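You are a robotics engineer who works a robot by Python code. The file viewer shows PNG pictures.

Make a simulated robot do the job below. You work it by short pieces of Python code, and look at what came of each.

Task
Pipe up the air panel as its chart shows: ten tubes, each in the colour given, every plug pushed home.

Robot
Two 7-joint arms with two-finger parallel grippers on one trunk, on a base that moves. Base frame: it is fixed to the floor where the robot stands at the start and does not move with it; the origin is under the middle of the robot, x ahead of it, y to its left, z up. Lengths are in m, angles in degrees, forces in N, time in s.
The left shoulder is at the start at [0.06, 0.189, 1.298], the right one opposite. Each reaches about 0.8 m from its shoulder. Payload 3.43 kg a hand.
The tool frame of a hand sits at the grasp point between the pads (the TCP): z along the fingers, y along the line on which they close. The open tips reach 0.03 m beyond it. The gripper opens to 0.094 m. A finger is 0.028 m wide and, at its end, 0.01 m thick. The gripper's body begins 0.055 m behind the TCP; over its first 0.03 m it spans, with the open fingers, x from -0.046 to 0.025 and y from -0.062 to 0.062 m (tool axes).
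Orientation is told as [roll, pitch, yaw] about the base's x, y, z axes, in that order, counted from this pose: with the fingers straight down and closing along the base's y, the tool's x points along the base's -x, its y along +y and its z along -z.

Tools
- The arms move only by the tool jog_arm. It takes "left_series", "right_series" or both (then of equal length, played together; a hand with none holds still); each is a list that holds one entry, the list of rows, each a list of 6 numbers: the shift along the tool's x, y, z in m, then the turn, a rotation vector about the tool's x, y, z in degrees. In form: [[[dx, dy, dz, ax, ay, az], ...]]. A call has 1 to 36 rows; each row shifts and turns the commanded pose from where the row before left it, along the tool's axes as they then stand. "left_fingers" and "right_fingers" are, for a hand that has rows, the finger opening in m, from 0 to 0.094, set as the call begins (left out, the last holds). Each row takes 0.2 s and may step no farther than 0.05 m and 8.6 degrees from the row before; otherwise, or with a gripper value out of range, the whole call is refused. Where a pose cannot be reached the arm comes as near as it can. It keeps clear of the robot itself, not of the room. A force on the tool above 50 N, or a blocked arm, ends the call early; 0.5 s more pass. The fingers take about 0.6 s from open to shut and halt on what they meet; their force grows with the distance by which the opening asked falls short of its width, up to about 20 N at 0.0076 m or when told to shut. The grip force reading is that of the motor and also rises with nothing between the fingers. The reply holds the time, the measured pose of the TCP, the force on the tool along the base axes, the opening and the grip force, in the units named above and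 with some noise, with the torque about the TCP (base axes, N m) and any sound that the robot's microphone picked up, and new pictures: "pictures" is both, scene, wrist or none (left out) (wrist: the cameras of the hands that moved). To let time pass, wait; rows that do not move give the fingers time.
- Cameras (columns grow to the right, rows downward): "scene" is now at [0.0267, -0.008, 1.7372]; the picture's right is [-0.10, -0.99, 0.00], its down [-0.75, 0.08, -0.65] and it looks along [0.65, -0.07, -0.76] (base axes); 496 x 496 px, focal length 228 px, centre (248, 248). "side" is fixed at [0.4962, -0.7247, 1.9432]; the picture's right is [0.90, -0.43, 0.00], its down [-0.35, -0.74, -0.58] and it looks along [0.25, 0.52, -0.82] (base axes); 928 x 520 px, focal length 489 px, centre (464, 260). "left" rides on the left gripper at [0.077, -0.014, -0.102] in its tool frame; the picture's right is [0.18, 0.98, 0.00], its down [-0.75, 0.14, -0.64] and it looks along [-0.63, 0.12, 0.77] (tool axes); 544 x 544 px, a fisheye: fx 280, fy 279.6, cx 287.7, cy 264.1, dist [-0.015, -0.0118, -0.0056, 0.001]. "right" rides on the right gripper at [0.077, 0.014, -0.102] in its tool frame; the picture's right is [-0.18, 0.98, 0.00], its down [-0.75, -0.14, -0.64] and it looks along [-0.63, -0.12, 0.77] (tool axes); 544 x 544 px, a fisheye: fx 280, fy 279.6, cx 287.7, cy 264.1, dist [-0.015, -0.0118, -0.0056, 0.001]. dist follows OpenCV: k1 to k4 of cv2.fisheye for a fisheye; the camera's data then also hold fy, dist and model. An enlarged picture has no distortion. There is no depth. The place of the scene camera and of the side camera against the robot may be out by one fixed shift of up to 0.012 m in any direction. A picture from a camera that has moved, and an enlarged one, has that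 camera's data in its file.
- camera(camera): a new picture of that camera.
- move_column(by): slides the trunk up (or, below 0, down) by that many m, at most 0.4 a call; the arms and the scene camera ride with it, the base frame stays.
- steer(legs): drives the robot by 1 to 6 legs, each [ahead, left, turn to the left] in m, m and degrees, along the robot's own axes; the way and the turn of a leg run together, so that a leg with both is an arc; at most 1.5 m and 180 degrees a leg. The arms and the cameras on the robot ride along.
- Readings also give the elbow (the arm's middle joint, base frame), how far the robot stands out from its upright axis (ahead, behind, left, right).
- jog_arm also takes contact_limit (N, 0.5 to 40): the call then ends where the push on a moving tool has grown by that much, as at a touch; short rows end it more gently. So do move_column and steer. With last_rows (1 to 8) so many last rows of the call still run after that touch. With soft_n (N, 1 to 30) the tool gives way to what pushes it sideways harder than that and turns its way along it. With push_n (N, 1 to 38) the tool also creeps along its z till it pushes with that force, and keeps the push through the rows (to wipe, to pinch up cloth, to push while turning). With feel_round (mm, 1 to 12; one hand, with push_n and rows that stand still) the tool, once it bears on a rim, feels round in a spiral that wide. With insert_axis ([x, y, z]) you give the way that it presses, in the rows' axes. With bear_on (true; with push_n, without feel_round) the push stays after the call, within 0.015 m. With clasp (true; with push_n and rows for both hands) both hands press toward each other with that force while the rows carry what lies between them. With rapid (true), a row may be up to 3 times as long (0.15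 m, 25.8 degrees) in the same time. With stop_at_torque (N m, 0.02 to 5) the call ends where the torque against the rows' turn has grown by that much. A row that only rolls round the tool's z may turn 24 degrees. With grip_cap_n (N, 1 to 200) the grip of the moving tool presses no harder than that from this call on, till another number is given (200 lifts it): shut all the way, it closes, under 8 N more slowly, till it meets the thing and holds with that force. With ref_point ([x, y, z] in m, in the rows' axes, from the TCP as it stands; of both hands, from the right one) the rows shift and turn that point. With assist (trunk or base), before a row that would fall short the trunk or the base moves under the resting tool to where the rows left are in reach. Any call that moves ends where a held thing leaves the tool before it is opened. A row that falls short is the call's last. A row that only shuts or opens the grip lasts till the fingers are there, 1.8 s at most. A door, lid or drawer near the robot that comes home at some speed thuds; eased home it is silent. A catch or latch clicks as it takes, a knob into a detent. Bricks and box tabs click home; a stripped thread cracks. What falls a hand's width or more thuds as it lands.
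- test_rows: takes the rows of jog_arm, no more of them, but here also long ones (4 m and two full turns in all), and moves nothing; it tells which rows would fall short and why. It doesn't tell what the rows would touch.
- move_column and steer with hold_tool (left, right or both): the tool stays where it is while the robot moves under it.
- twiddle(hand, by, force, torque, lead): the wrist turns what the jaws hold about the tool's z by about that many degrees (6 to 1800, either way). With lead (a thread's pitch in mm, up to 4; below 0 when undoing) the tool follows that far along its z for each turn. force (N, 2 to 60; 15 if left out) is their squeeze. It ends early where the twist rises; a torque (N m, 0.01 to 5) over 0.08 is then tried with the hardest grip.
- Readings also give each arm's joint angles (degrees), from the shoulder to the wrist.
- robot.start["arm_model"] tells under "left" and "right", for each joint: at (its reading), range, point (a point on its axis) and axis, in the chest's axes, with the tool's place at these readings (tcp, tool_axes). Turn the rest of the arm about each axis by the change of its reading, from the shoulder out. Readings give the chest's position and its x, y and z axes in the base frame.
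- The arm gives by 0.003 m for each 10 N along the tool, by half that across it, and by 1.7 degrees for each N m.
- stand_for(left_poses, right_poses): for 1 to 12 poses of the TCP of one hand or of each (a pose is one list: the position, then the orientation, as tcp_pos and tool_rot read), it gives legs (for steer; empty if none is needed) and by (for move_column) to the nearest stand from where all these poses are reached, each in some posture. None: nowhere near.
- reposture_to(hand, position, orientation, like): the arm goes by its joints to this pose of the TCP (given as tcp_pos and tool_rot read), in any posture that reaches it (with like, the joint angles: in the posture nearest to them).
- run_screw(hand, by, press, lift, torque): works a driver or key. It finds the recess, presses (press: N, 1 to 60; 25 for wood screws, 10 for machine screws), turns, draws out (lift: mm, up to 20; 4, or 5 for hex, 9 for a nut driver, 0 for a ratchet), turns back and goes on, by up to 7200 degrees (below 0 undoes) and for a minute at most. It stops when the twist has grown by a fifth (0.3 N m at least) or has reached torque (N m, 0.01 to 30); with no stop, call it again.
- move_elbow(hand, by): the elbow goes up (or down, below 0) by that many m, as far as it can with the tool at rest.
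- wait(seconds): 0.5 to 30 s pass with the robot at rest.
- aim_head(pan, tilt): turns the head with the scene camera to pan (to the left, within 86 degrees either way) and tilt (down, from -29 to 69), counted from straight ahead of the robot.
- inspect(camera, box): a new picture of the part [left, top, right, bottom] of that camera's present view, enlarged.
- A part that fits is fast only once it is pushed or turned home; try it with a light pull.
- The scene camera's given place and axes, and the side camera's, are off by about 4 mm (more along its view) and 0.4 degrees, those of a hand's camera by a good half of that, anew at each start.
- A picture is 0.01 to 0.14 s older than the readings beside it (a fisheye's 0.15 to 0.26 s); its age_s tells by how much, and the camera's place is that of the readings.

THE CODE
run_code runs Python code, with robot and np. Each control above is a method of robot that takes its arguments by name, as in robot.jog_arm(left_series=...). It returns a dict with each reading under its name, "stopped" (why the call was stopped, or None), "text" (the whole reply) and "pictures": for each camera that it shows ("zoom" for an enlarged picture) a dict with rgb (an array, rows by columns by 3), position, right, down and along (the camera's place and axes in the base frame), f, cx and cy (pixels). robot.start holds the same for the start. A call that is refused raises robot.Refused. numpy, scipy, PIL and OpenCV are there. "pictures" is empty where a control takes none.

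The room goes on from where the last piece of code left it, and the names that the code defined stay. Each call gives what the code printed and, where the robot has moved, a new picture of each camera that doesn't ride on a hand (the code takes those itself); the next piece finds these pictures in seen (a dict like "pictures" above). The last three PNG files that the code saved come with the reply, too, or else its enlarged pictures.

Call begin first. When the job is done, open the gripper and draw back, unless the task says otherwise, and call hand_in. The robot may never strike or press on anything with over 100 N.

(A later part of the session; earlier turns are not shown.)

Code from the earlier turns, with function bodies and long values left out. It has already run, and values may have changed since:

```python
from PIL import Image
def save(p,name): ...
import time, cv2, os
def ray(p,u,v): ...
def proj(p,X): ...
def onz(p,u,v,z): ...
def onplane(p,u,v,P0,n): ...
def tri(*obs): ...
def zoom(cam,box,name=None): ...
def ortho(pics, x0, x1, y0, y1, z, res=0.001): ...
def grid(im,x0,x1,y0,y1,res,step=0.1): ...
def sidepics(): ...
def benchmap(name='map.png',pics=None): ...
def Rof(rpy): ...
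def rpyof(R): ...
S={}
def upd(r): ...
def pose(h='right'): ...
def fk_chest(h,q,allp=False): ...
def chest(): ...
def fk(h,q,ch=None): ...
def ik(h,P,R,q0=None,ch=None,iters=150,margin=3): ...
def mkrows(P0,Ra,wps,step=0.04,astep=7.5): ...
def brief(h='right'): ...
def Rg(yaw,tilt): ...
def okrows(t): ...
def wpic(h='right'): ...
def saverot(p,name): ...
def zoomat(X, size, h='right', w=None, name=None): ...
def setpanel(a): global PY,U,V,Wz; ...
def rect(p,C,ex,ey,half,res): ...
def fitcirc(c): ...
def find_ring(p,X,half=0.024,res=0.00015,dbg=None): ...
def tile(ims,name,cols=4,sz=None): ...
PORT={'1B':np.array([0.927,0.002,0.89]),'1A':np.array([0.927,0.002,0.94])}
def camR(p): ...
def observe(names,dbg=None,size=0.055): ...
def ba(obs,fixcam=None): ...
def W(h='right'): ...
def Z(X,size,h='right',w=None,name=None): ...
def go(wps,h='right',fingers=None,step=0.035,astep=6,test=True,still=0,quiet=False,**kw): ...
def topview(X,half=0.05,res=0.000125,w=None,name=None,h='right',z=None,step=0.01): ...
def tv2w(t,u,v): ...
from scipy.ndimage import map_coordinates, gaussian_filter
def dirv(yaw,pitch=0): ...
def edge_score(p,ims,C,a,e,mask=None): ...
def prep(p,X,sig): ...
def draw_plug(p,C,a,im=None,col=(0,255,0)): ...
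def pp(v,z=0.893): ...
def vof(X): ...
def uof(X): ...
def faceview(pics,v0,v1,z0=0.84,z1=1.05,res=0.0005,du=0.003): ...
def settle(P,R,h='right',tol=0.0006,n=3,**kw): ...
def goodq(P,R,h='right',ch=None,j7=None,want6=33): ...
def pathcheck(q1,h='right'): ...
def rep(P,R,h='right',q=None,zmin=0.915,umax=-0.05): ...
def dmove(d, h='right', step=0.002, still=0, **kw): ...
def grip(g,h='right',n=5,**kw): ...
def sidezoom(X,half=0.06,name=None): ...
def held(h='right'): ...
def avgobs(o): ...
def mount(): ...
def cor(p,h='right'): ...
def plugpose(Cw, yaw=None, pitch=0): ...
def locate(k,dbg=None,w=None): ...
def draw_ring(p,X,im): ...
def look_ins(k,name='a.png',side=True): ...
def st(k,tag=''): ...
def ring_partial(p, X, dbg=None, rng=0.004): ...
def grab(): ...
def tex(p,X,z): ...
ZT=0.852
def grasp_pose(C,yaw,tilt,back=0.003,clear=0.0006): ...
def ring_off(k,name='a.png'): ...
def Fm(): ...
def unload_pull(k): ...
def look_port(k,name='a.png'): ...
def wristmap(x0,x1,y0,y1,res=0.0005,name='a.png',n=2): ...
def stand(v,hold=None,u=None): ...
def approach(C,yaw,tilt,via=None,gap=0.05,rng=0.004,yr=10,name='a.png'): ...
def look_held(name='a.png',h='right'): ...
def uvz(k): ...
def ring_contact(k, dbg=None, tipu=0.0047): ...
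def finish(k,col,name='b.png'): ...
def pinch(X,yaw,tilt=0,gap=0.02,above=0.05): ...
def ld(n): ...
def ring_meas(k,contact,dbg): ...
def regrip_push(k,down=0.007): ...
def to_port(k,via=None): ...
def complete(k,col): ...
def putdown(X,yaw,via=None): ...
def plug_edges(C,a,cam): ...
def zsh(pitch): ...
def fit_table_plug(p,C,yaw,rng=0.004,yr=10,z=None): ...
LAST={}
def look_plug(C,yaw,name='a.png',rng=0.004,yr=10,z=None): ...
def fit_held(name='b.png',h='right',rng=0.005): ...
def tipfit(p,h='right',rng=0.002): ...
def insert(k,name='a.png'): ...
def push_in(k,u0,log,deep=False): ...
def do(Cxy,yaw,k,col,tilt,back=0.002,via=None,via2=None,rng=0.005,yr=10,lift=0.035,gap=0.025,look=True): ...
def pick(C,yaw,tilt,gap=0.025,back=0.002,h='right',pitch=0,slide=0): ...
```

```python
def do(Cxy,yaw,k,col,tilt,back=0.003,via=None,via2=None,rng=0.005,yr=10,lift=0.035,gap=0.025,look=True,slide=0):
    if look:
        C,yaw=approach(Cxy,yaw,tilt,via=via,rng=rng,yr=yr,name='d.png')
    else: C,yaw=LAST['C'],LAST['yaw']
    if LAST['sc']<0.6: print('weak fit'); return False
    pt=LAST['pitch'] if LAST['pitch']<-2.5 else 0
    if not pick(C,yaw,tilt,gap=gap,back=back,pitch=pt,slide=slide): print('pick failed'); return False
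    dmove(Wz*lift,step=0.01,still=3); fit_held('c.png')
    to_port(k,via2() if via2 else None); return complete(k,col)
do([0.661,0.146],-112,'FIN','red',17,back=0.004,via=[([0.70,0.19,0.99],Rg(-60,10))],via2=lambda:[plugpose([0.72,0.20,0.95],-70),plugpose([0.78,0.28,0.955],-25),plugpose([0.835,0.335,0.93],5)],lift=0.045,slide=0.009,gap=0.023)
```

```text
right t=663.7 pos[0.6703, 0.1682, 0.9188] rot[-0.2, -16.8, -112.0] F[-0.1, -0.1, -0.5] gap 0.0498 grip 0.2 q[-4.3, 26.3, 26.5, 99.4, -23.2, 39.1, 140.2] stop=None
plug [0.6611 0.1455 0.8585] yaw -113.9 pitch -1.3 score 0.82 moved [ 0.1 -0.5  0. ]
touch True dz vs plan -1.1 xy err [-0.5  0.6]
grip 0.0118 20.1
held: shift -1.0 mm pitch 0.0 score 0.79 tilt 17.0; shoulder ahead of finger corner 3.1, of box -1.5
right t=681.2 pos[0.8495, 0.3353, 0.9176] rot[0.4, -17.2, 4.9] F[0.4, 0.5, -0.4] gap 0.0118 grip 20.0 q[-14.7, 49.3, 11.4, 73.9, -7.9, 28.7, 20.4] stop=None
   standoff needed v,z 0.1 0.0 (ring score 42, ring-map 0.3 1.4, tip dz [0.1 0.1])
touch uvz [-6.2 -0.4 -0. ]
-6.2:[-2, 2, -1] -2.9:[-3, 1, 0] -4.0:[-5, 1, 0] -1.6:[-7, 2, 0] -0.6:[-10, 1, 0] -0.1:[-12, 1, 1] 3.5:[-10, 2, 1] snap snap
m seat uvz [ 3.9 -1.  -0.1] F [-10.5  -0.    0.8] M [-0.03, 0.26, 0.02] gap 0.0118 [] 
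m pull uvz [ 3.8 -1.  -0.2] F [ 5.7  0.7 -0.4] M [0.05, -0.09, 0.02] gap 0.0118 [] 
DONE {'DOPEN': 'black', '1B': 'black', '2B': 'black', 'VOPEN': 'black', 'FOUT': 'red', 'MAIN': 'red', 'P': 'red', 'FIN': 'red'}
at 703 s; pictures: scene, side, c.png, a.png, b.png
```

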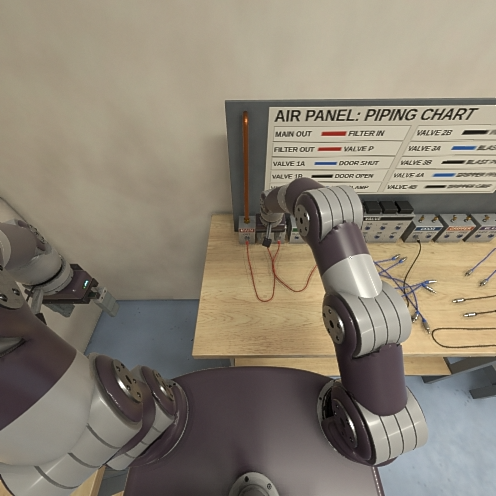

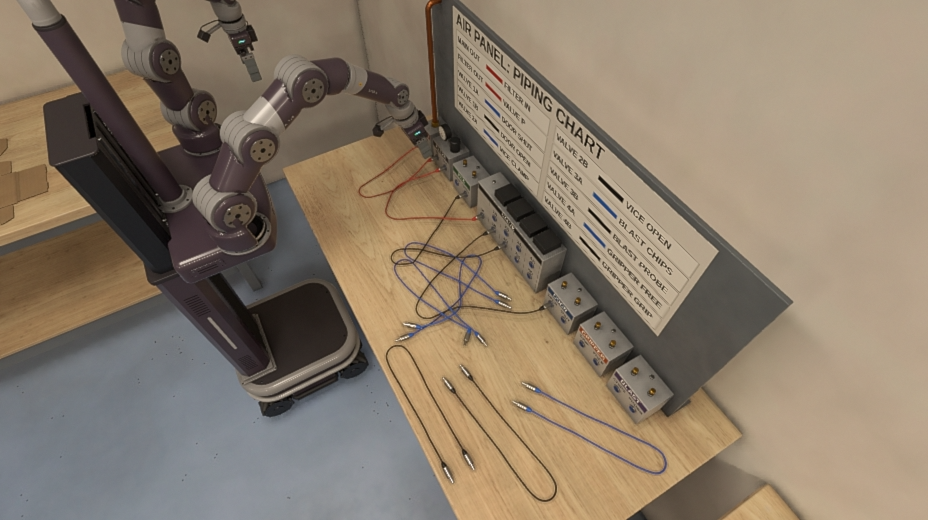

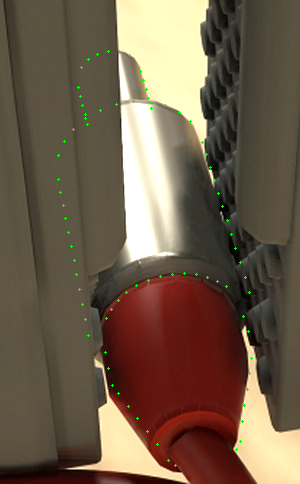

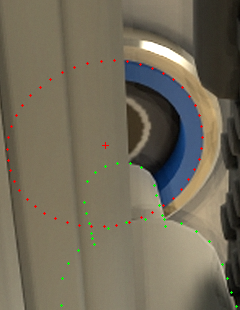

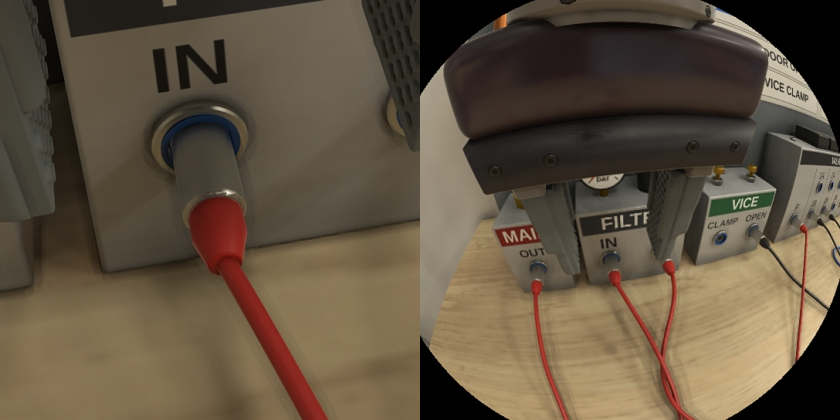

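```python
def depth_check(k,w,dbg):
    p=Z(PORT[k]-U*0.012,0.06,w=w); X,sc=ring_partial(p,PORT[k],None,rng=0.005); ims=prep(p,X,0.00015)
    def score(d):
        C=X+U*d; P,N,Wt=plug_edges(C,U,np.array(p['position'])); m=((P-C)@U<-0.02); P,N,Wt=P[m],N[m],Wt[m]
        u1=proj(p,P+N*0.0004)-.5;u2=proj(p,P-N*0.0004)-.5
        dd=np.stack([map_coordinates(c,u1.T[::-1],order=1,mode='nearest')-map_coordinates(c,u2.T[::-1],order=1,mode='nearest') for c in ims],1)
        return np.average(np.tanh(np.linalg.norm(dd*[1,3,3],axis=1)/1.0),weights=Wt)
    ds=np.arange(-0.006,0.007,0.0001); s_=[score(d) for d in ds]; d=ds[np.argmax(s_)]
    im=np.clip(p['rgb']*1.3,0,255).astype(np.uint8); draw_plug(p,X+U*d,U,im); draw_ring(p,X,im); im=cv2.resize(np.ascontiguousarray(im[::-1,::-1]),(330,330),interpolation=cv2.INTER_AREA); cv2.putText(im,'%s %.1f'%(k,d*1e3),(4,16),0,0.55,(0,255,0)); dbg.append(im)
    print(k,'shoulder depth %.1f mm'%(d*1e3),'fit %.2f ring %.0f'%(max(s_),sc)); return d
dbg=[]
for v,ks_ in ((0.37,('MAIN','FIN')),(0.255,('FOUT',)),(0.12,('VOPEN','P'))):
    go((pp(v,1.0)-U*0.075,Rg(5,12)),fingers=0.094,still=3,quiet=True); w=W()
    for k in ks_: depth_check(k,w,dbg)
tile(dbg,'a.png',3)
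```

```text
MAIN shoulder depth 2.2 mm fit 0.96 ring 63
FIN shoulder depth 2.0 mm fit 0.96 ring 67
FOUT shoulder depth 2.6 mm fit 0.90 ring 52
VOPEN shoulder depth 2.1 mm fit 0.58 ring 62
P shoulder depth 3.2 mm fit 0.75 ring 64
at 707 s; pictures: scene, side, a.png
```

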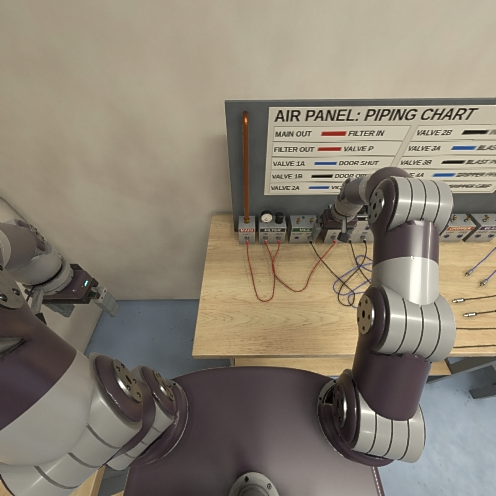

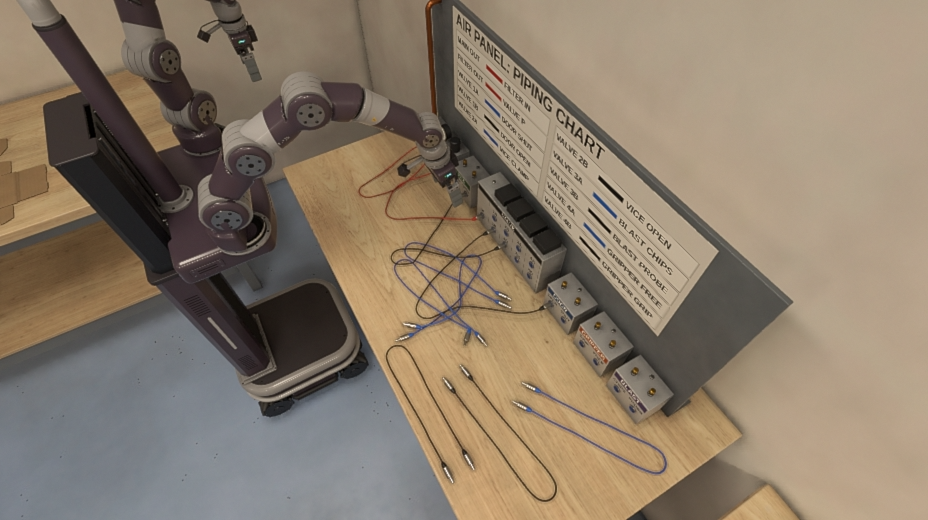

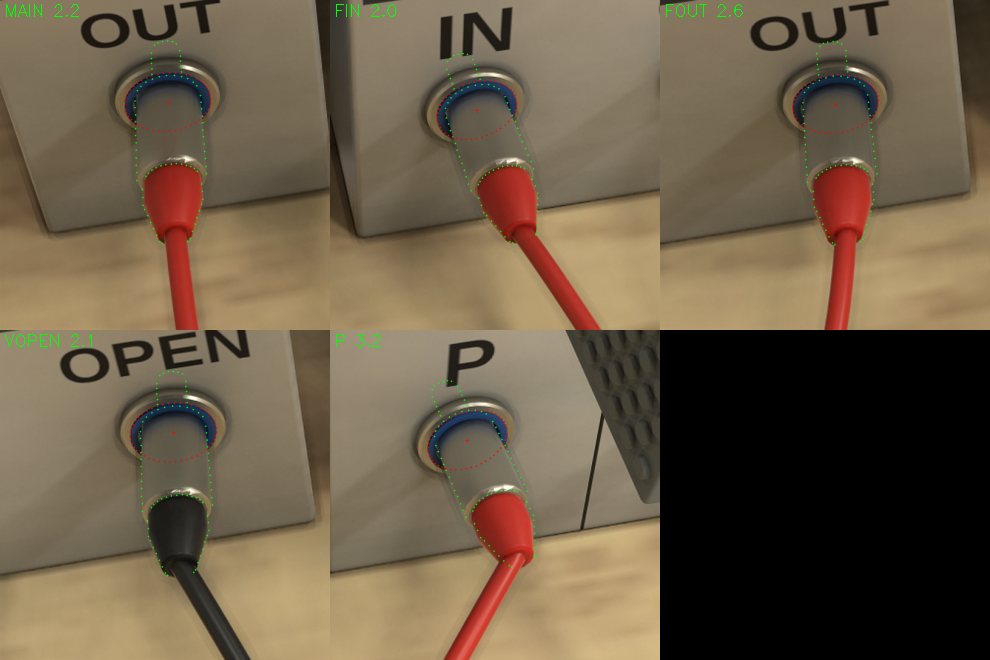

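```python
go(([0.76,0.12,1.05],Rg(5,5)),quiet=True)
stand(0.03)
go(([0.76,-0.10,1.06],Rg(5,3)),still=3)
wristmap(0.52,0.95,-0.36,0.16,res=0.00045,n=3);
```

```text
stand [0.2821, -0.0106, 4.2] u,v -0.639 0.035 None
right t=712.8 pos[0.7613, -0.1002, 1.0622] rot[0.0, -3.1, 4.9] F[-0.3, 0.0, 0.6] gap 0.0938 grip 0.0 q[-9.0, 19.8, 11.4, 94.3, -0.6, 51.3, 8.7] stop=None
at 713 s; pictures: scene, side, a.png
```

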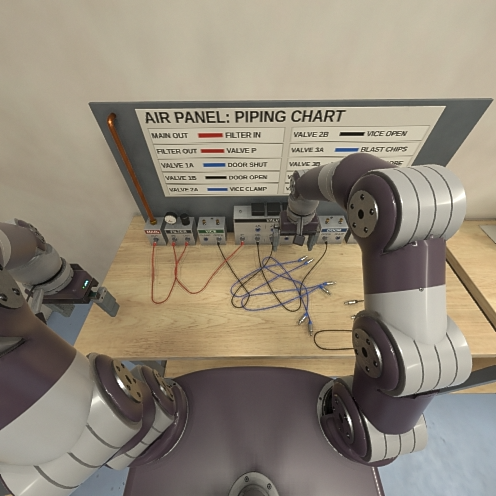

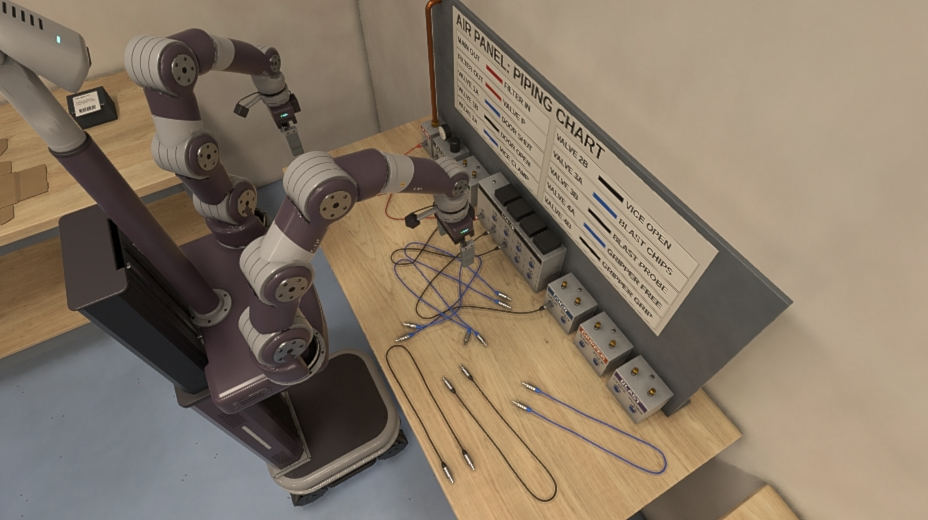

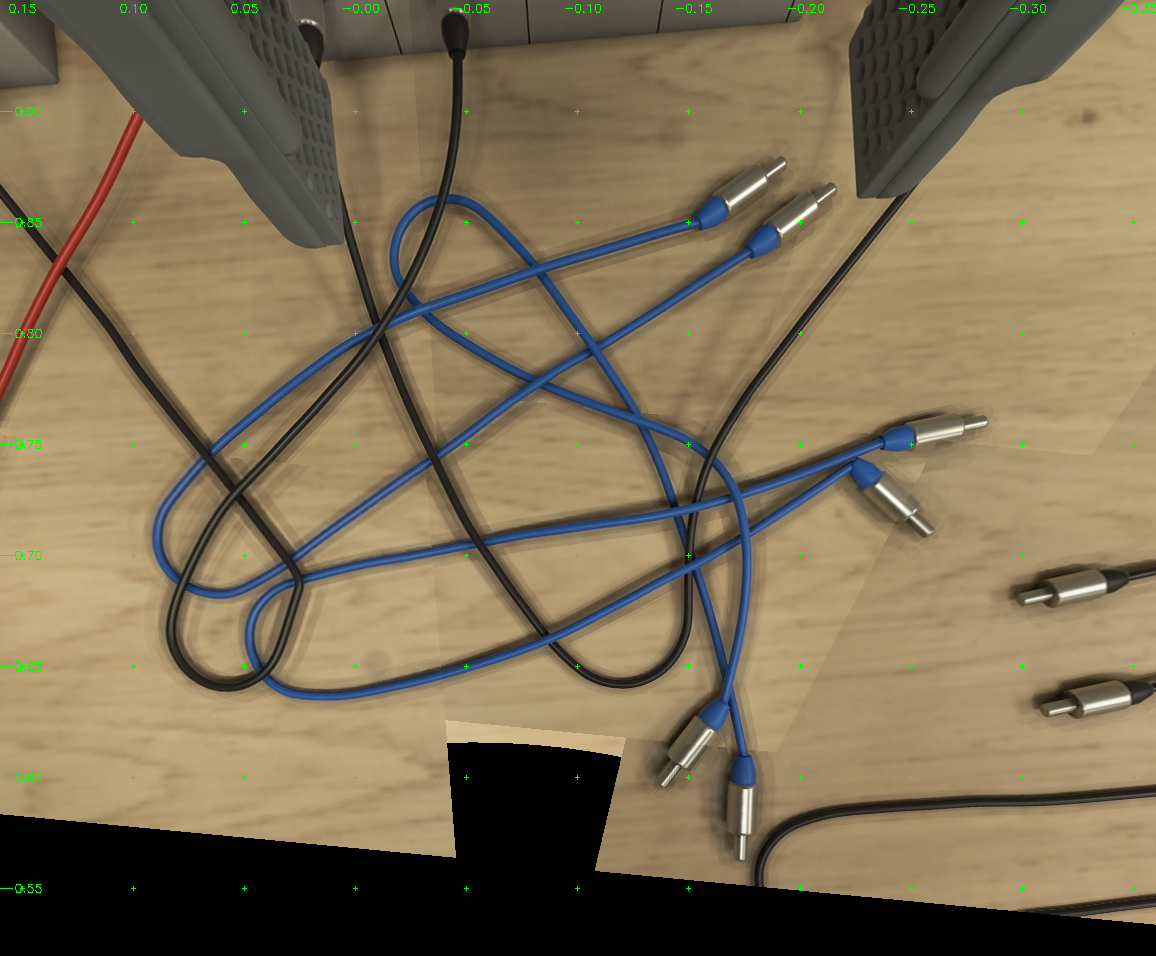

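```python
P,R=grasp_pose([0.605,-0.145,0],145,13)
print(goodq(P+[0,0,0.035],R,j7=-150))
go([([0.70,-0.12,1.02],Rg(50,5)),([0.64,-0.15,1.0],Rg(100,8))])
C,yaw=approach([0.605,-0.145],145,13,rng=0.005)
```

```text
[   2.4647    6.668    47.0927  102.4035   13.5915   35.0501 -155.0759]
right t=716.8 pos[0.6388, -0.1512, 0.9986] rot[0.1, -7.9, 100.3] F[0.6, 0.1, 1.7] gap 0.0938 grip 0.2 q[1.3, 2.8, 25.7, 118.6, 14.1, 34.7, -109.1] stop=None
right t=719.4 pos[0.6243, -0.1588, 0.9173] rot[0.1, -13.1, 144.9] F[-0.4, -0.9, 0.3] gap 0.0498 grip 0.1 q[2.4, 14.6, 34.4, 111.1, 15.2, 31.4, -156.8] stop=None
plug [ 0.6066 -0.146   0.8585] yaw 141.2 pitch -1.2 score 0.73 moved [ 1.6 -1.   0. ]
at 719 s; pictures: scene, side, a.png
```

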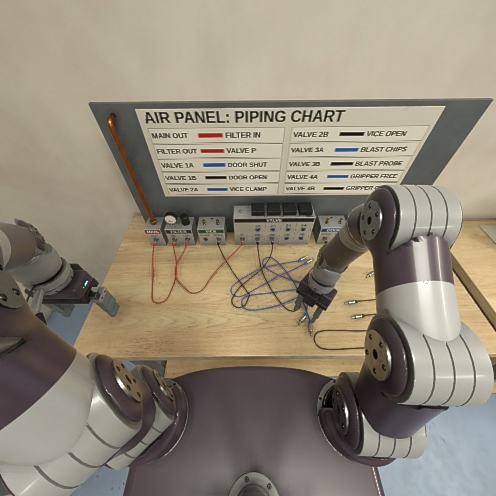

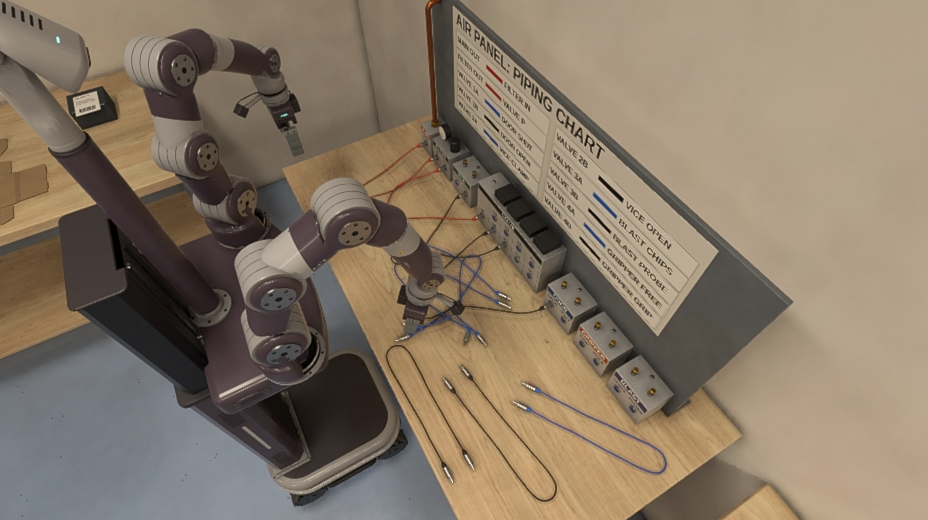

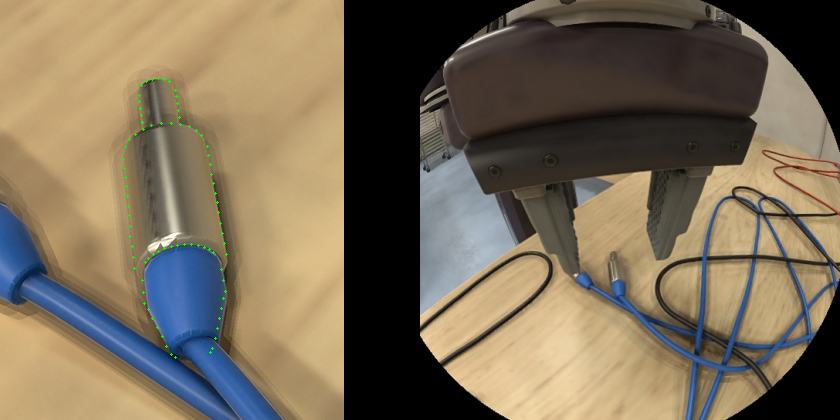

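```python
ok=pick(C,yaw,13,gap=0.022,slide=0.02,back=0.0035); print(ok)
if ok:
    dmove(Wz*0.04+U*0.015,step=0.01,still=3); fit_held('c.png')
    go([plugpose([0.69,-0.14,0.96],95),plugpose([0.76,-0.16,0.97],30),plugpose([0.80,-0.22,0.96],-10)],step=0.015,still=2)
    w=W(); saverot(w,'a.png')
```

```text
touch True dz vs plan 0.2 xy err [1.6 0.9]
grip 0.0121 20.1
True
held: shift -2.0 mm pitch -0.5 score 0.73 tilt 13.5; shoulder ahead of finger corner 1.4, of box -9.0
right t=737.9 pos[0.7784, -0.2145, 0.9861] rot[-0.2, -13.8, -10.0] F[-0.1, -0.5, -0.2] gap 0.0121 grip 19.8 q[6.0, 20.6, 18.7, 102.7, -5.0, 24.4, 12.6] stop=None
at 738 s; pictures: scene, side, c.png, a.png
```

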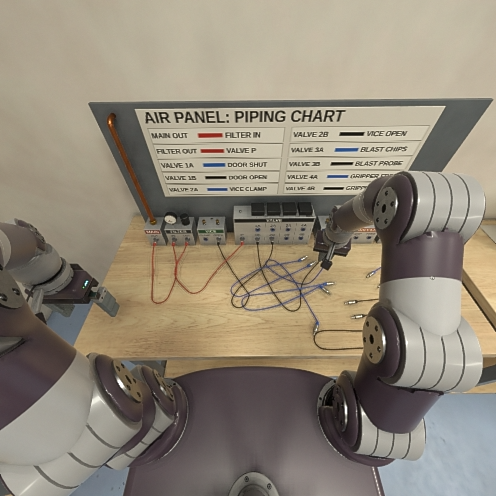

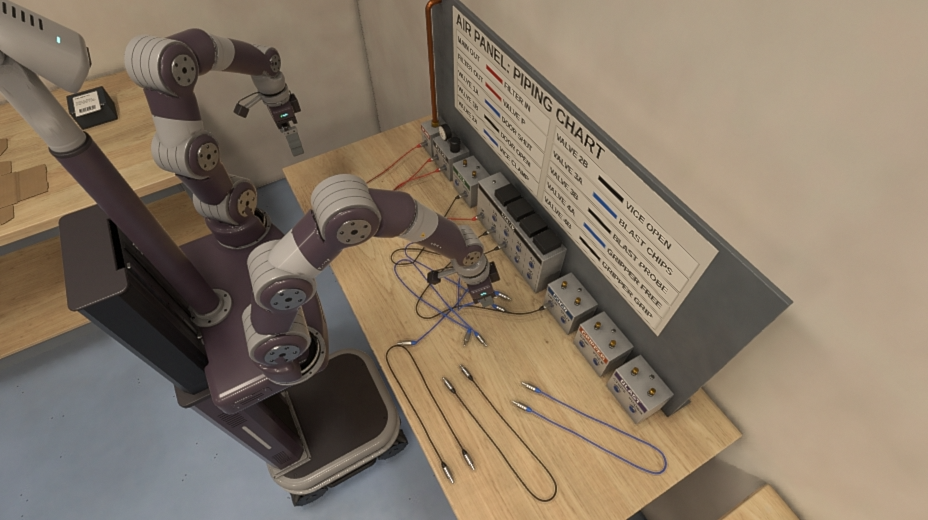

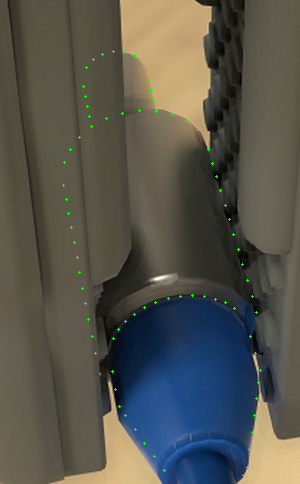

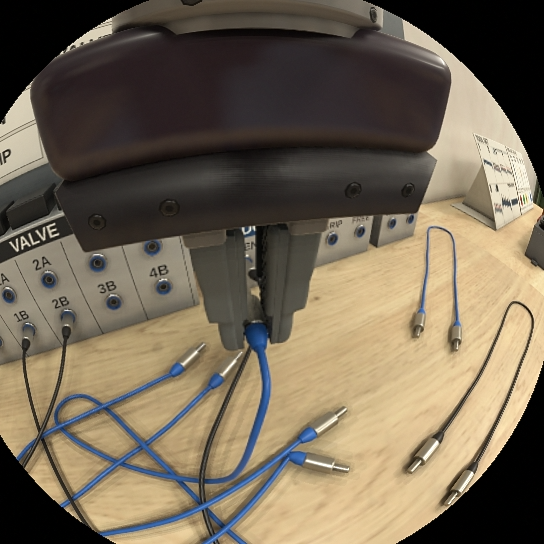

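```python
stand(-0.05,hold='right')
to_port('SHUT',[plugpose([0.86,-0.30,0.93],0)]); complete('SHUT','blue')
```

```text
stand [0.2861, -0.0997, 4.3] u,v -0.641 -0.051 None
right t=744.0 pos[0.9078, -0.3128, 0.9142] rot[0.3, -13.3, 5.2] F[-0.2, 0.6, 0.0] gap 0.0121 grip 20.2 q[8.5, 50.2, 11.9, 70.6, 4.2, 34.2, -12.5] stop=None
   standoff needed v,z -1.5 -1.9 (ring score 33, ring-map -0.2 -3.3, tip dz [-0.1  0.1])
   standoff needed v,z -0.2 1.4 (ring score 32, ring-map -0.8 -1.3, tip dz [-0.1  0.2])
touch uvz [-7.7 -0.5 -0.6]
-7.7:[-4, 0, 2] -4.6:[-4, 0, 1] -4.2:[-5, -1, 2] -3.3:[-7, 0, 2] -3.1:[-11, 1, 3] -2.7:[-12, 0, 2] 1.1:[-10, -1, 2] snap snap
m seat uvz [ 1.1  0.1 -1. ] F [-10.9  -0.2   1.5] M [0.01, 0.22, -0.01] gap 0.0121 [] 
m pull uvz [ 1.1  0.  -1.2] F [7.5 1.6 1.6] M [0.04, -0.21, 0.04] gap 0.0121 [] 
DONE {'DOPEN': 'black', '1B': 'black', '2B': 'black', 'VOPEN': 'black', 'FOUT': 'red', 'MAIN': 'red', 'P': 'red', 'FIN': 'red', 'SHUT': 'blue'}
at 766 s; pictures: scene, side, a.png, b.png
```

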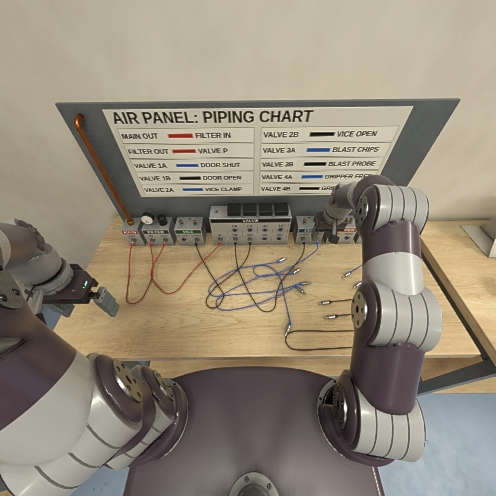

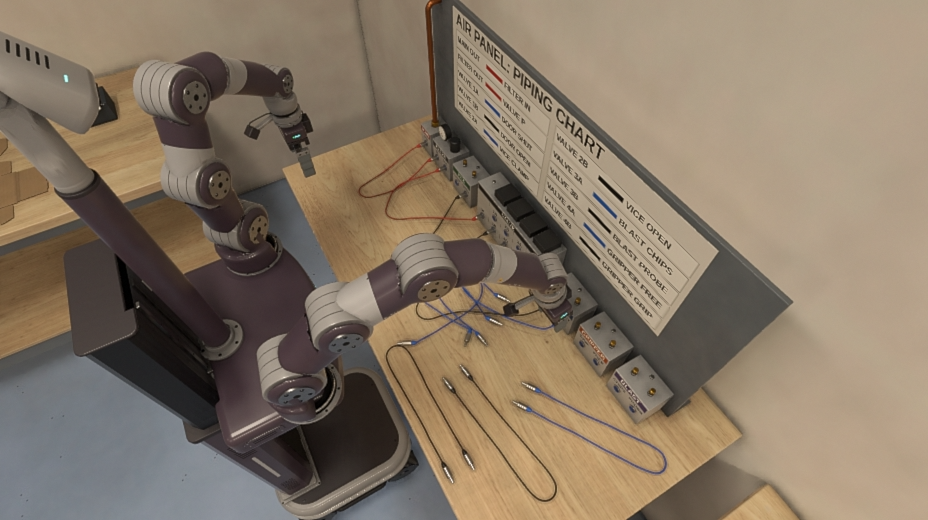

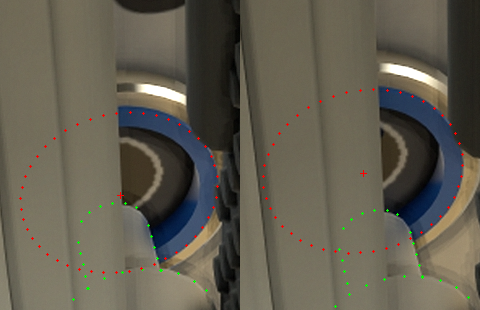

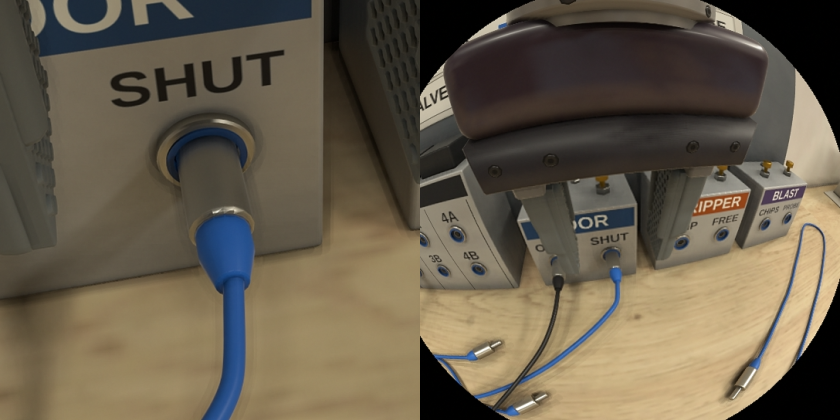

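```python
go([([0.85,-0.3,1.02],Rg(5,10)),([0.78,-0.12,1.06],Rg(5,4))],fingers=0.094,still=3)
pics=wristmap(0.54,0.95,-0.36,0.14,res=0.00045,n=3)
```

```text
right t=768.9 pos[0.7793, -0.1185, 1.0575] rot[-0.2, -3.9, 4.9] F[0.4, -0.2, 0.2] gap 0.0939 grip 0.0 q[-17.5, 25.1, 10.5, 87.0, -1.6, 53.6, 17.8] stop=None
at 769 s; pictures: scene, side, a.png
```

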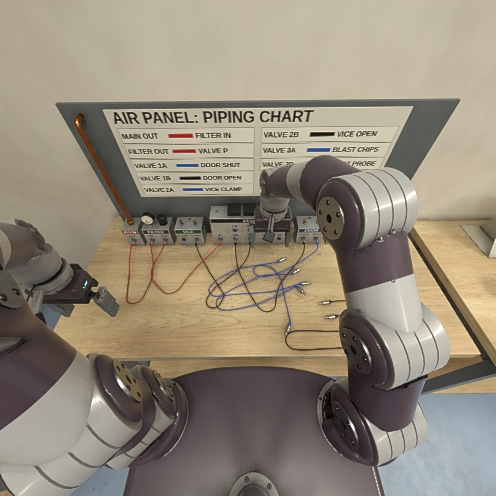

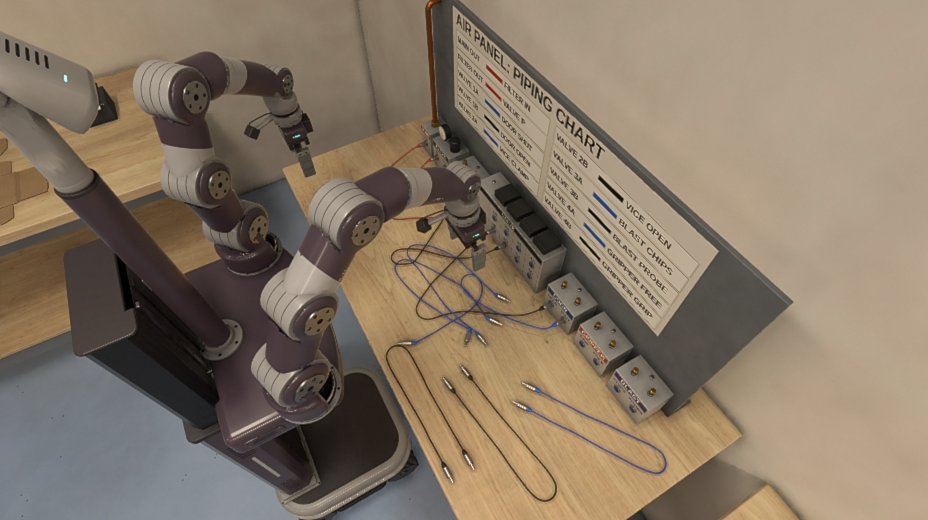

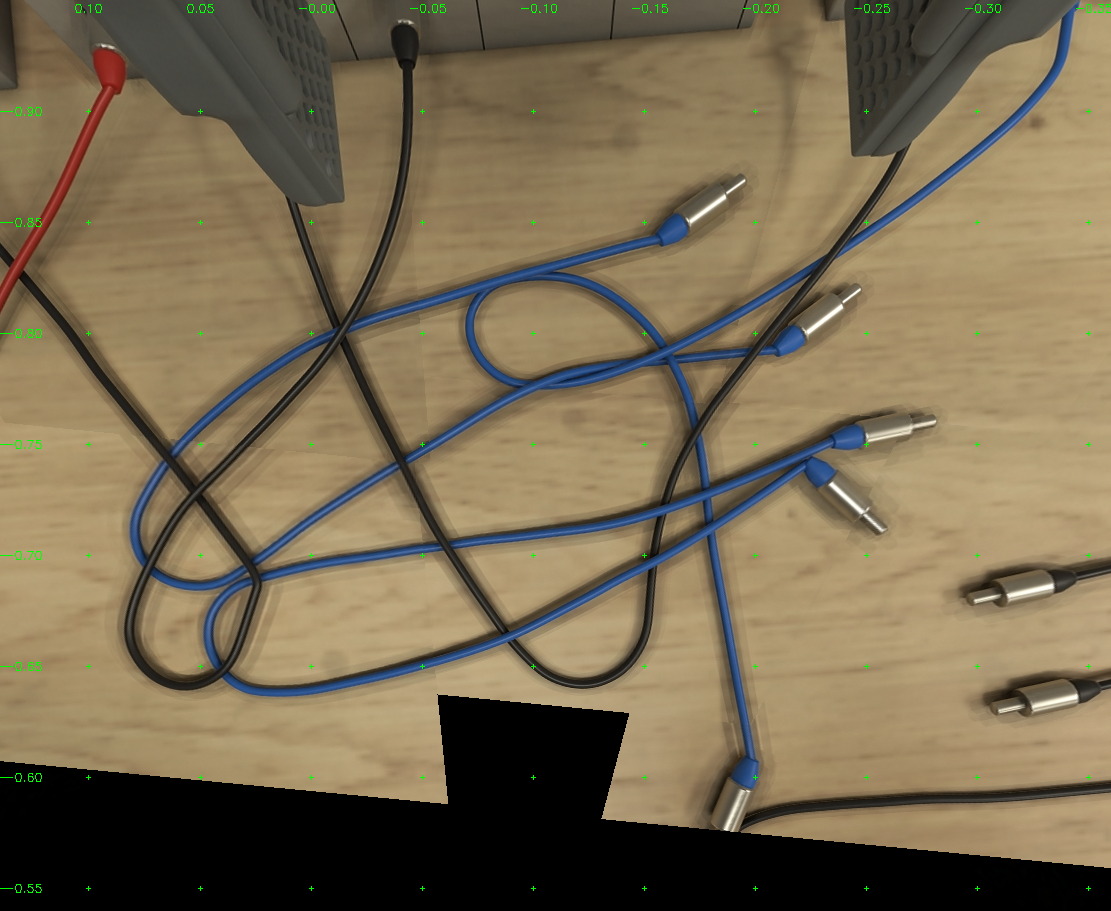

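```python
go(([0.72,-0.05,1.0],Rg(-40,0)),quiet=True)
stand(0.06,hold='right')
go(([0.701,-0.026,0.93],Rg(-80,0)),fingers=0.05,still=3)
w=W(); t=topview([0.70,-0.026],0.05,res=0.0002,w=w,z=ZT+0.003); Image.fromarray(grid(t['im'],0.65,0.75,-0.076,0.024,0.0002,0.02)).save('a.png')
```

```text
stand [0.2754, 0.0139, 4.0] u,v -0.641 0.062 None
right t=775.9 pos[0.6993, -0.0265, 0.9298] rot[-0.2, 0.2, -80.1] F[-0.5, 0.2, -0.4] gap 0.0498 grip 0.1 q[-17.9, 24.6, 24.4, 100.5, 0.5, 30.6, 101.8] stop=None
at 776 s; pictures: scene, side, a.png
```

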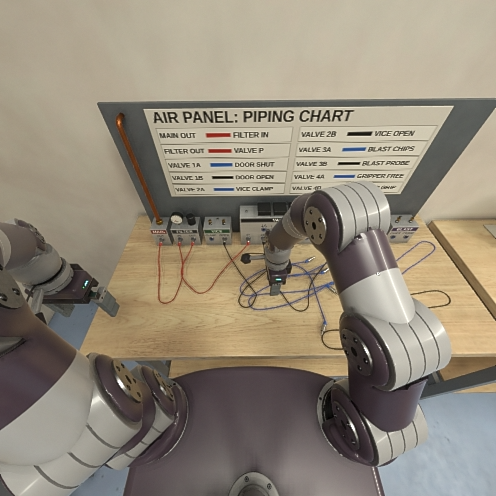

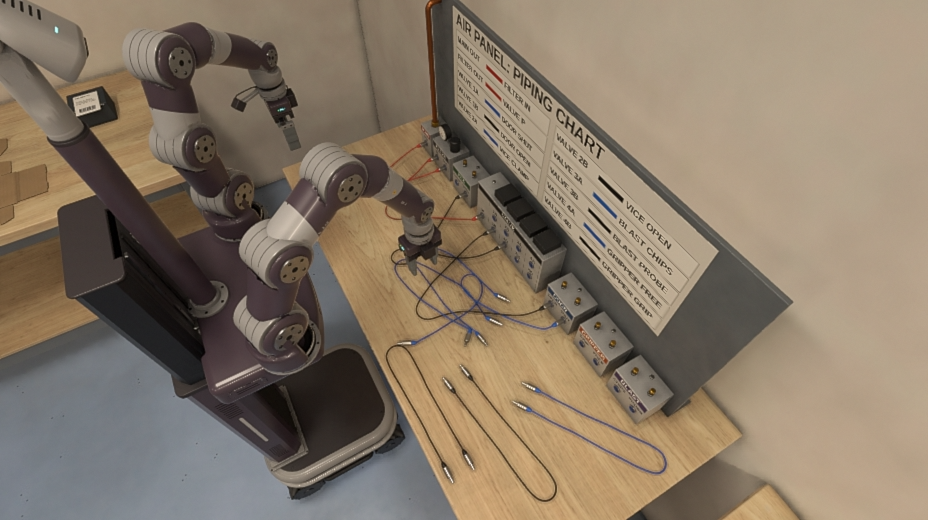

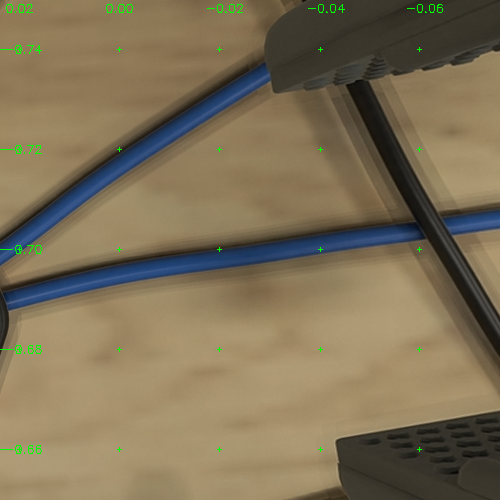

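```python
ok=pinch([0.699,-0.027],-82,gap=0.016,above=0.025)
if ok:
    go([([0.695,-0.02,0.94],Rg(-82,0)),([0.68,0.0,1.02],Rg(-82,0))],step=0.008,quiet=True)
    r=upd(robot.move_column(by=0.06)); r=upd(robot.wait(seconds=0.5)); print(brief())
    zoom('side',[340,170,600,360],'a.png')
```

```text
touch dz 0.8 True
gap 0.0032
right t=788.4 pos[0.6812, -0.0011, 1.0796] rot[0.0, 0.3, -82.3] F[-0.2, -0.4, -0.4] gap 0.0032 grip 20.5 q[-22.8, 14.3, 18.9, 102.5, 0.3, 44.2, 109.1] stop=None
at 788 s; pictures: scene, side, a.png
```

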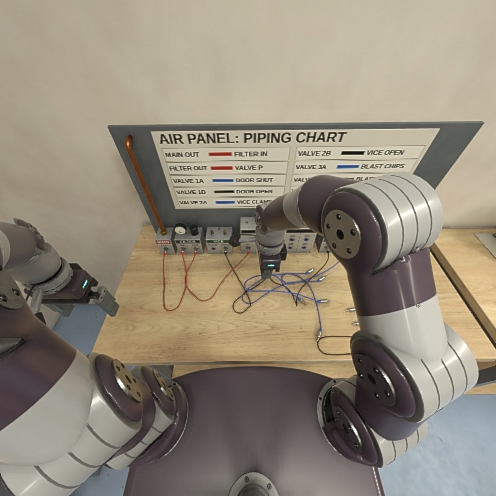

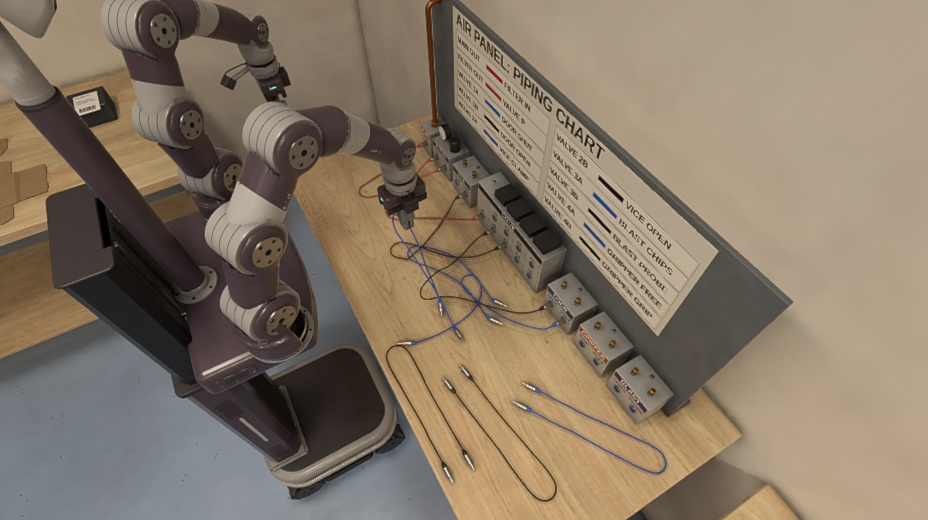

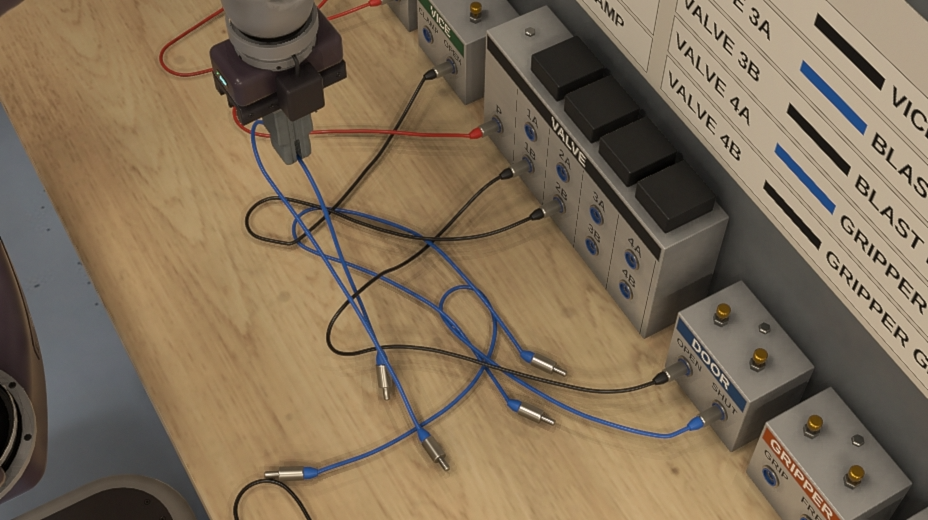

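```python
go(([0.67,-0.02,1.10],Rg(-82,0)),step=0.008,quiet=True)
for i in range(2): r=upd(robot.move_column(by=0.05))
r=upd(robot.wait(seconds=1.0)); print(brief())
zoom('side',[340,150,600,360],'a.png')
```

```text
right t=793.1 pos[0.6695, -0.0201, 1.1997] rot[0.0, -0.1, -81.9] F[-1.0, 0.1, -0.7] gap 0.0032 grip 20.2 q[-21.2, 9.5, 18.4, 105.8, -0.3, 46.3, 107.5] stop=None
at 793 s; pictures: scene, side, a.png
```

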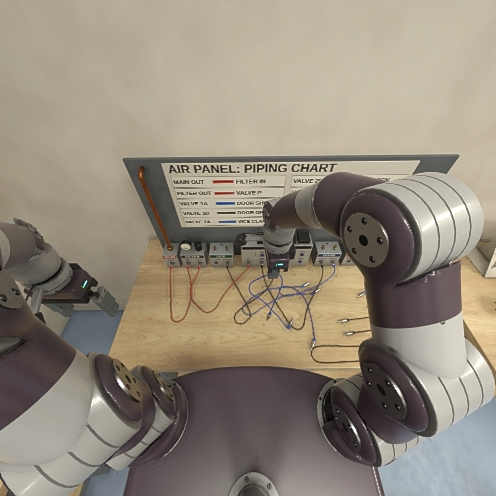

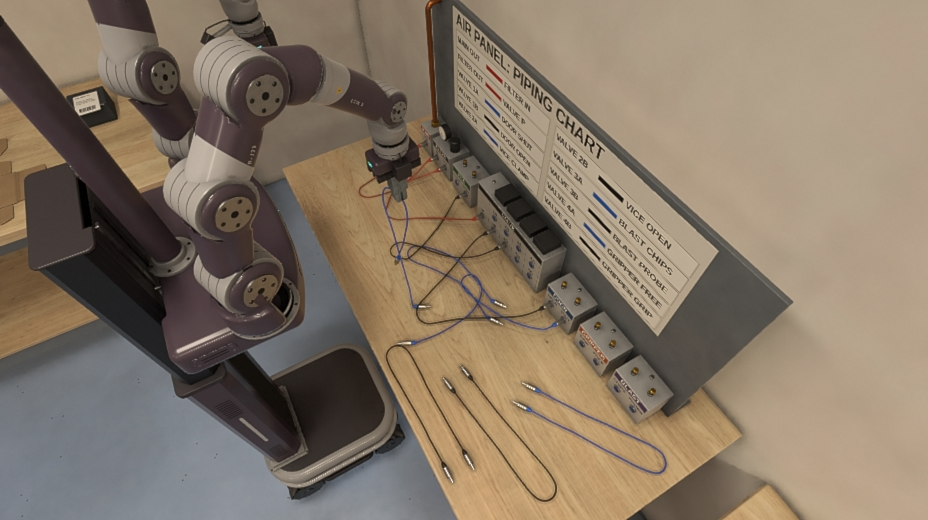

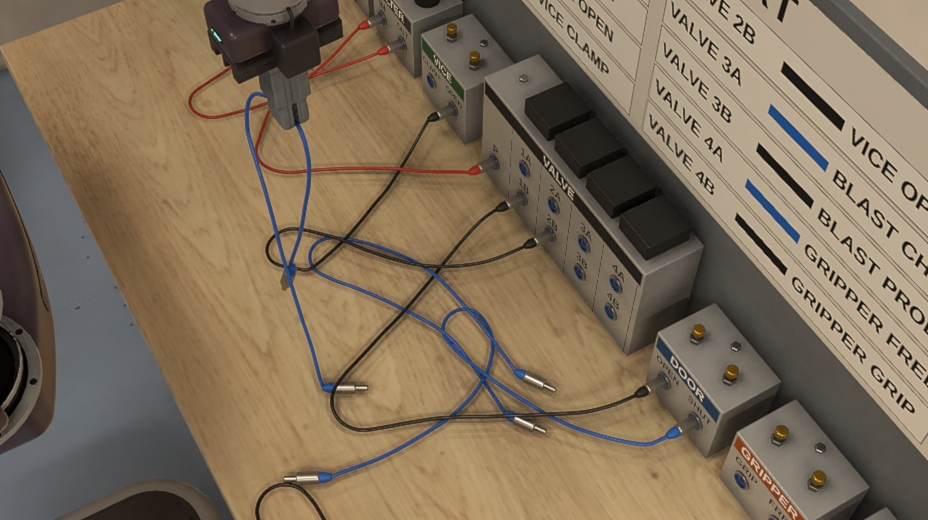

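```python
go([([0.60,0.04,1.21],Rg(-85,0)),([0.575,0.10,1.20],Rg(-85,0))],step=0.007)
stand(0.26,hold='right'); upd(robot.wait(seconds=3))
zoom('side',[300,150,560,360],'a.png')
```

```text
right t=802.3 pos[0.576, 0.1003, 1.2005] rot[-0.3, 0.2, -85.1] F[1.1, -0.2, -0.5] gap 0.0032 grip 20.2 q[-46.0, 9.2, 18.7, 105.8, 0.4, 46.3, 134.8] stop=None
stand [0.2605, 0.2087, 4.3] u,v -0.642 0.259 None
at 810 s; pictures: scene, side, a.png
```

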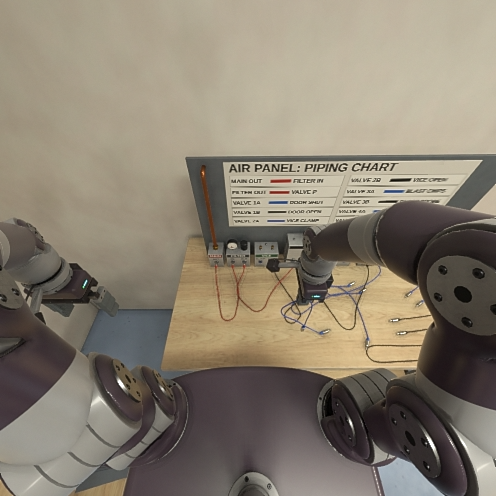

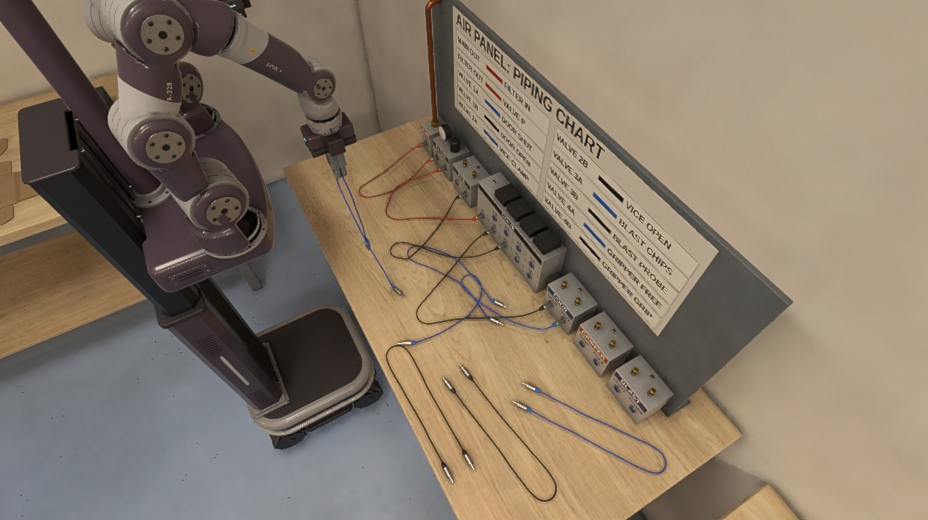

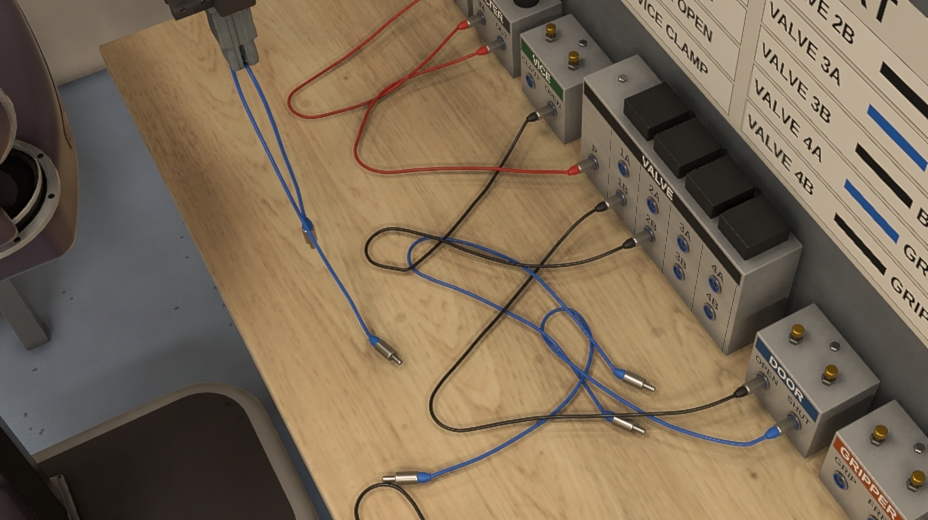

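```python
go([([0.56,0.115,1.14],Rg(-85,0)),([0.56,0.17,1.085],Rg(-85,0))],step=0.006,quiet=True)
r=upd(robot.move_column(by=-0.15,hold_tool='right'))
go([([0.57,0.25,0.99],Rg(-85,0)),([0.585,0.31,0.905],Rg(-85,0))],step=0.008)
grip(0.03); dmove([0,0,0.09],step=0.02,still=2)
go(([0.66,0.15,1.02],Rg(-30,0)),fingers=0.094)
stand(0.10)
go(([0.76,-0.06,1.06],Rg(5,4)),still=3); print(S['chest position'])
pics=wristmap(0.56,0.93,-0.30,0.16,res=0.00045,n=3)
```

```text
right t=824.9 pos[0.5852, 0.3118, 0.9035] rot[-0.3, 0.0, -84.9] F[-0.8, 0.6, 1.1] gap 0.0032 grip 20.1 q[-44.2, 29.3, 28.0, 97.0, 0.5, 25.9, 133.0] stop=None
right t=830.2 pos[0.6594, 0.1508, 1.0186] rot[0.0, 0.2, -30.0] F[0.5, -0.5, 0.2] gap 0.0939 grip 0.1 q[-16.5, 10.5, 22.3, 106.7, 0.2, 40.5, 50.7] stop=None
stand [0.2734, 0.0531, 4.6] u,v -0.640 0.102 None
right t=833.9 pos[0.7584, -0.0572, 1.0596] rot[0.1, -4.2, 4.9] F[-0.2, 0.4, 0.8] gap 0.0939 grip 0.1 q[-5.3, 17.3, 16.3, 93.5, -0.3, 48.6, 5.1] stop=None
[0.2754, 0.0558, 1.1374]
at 834 s; pictures: scene, side, a.png
```

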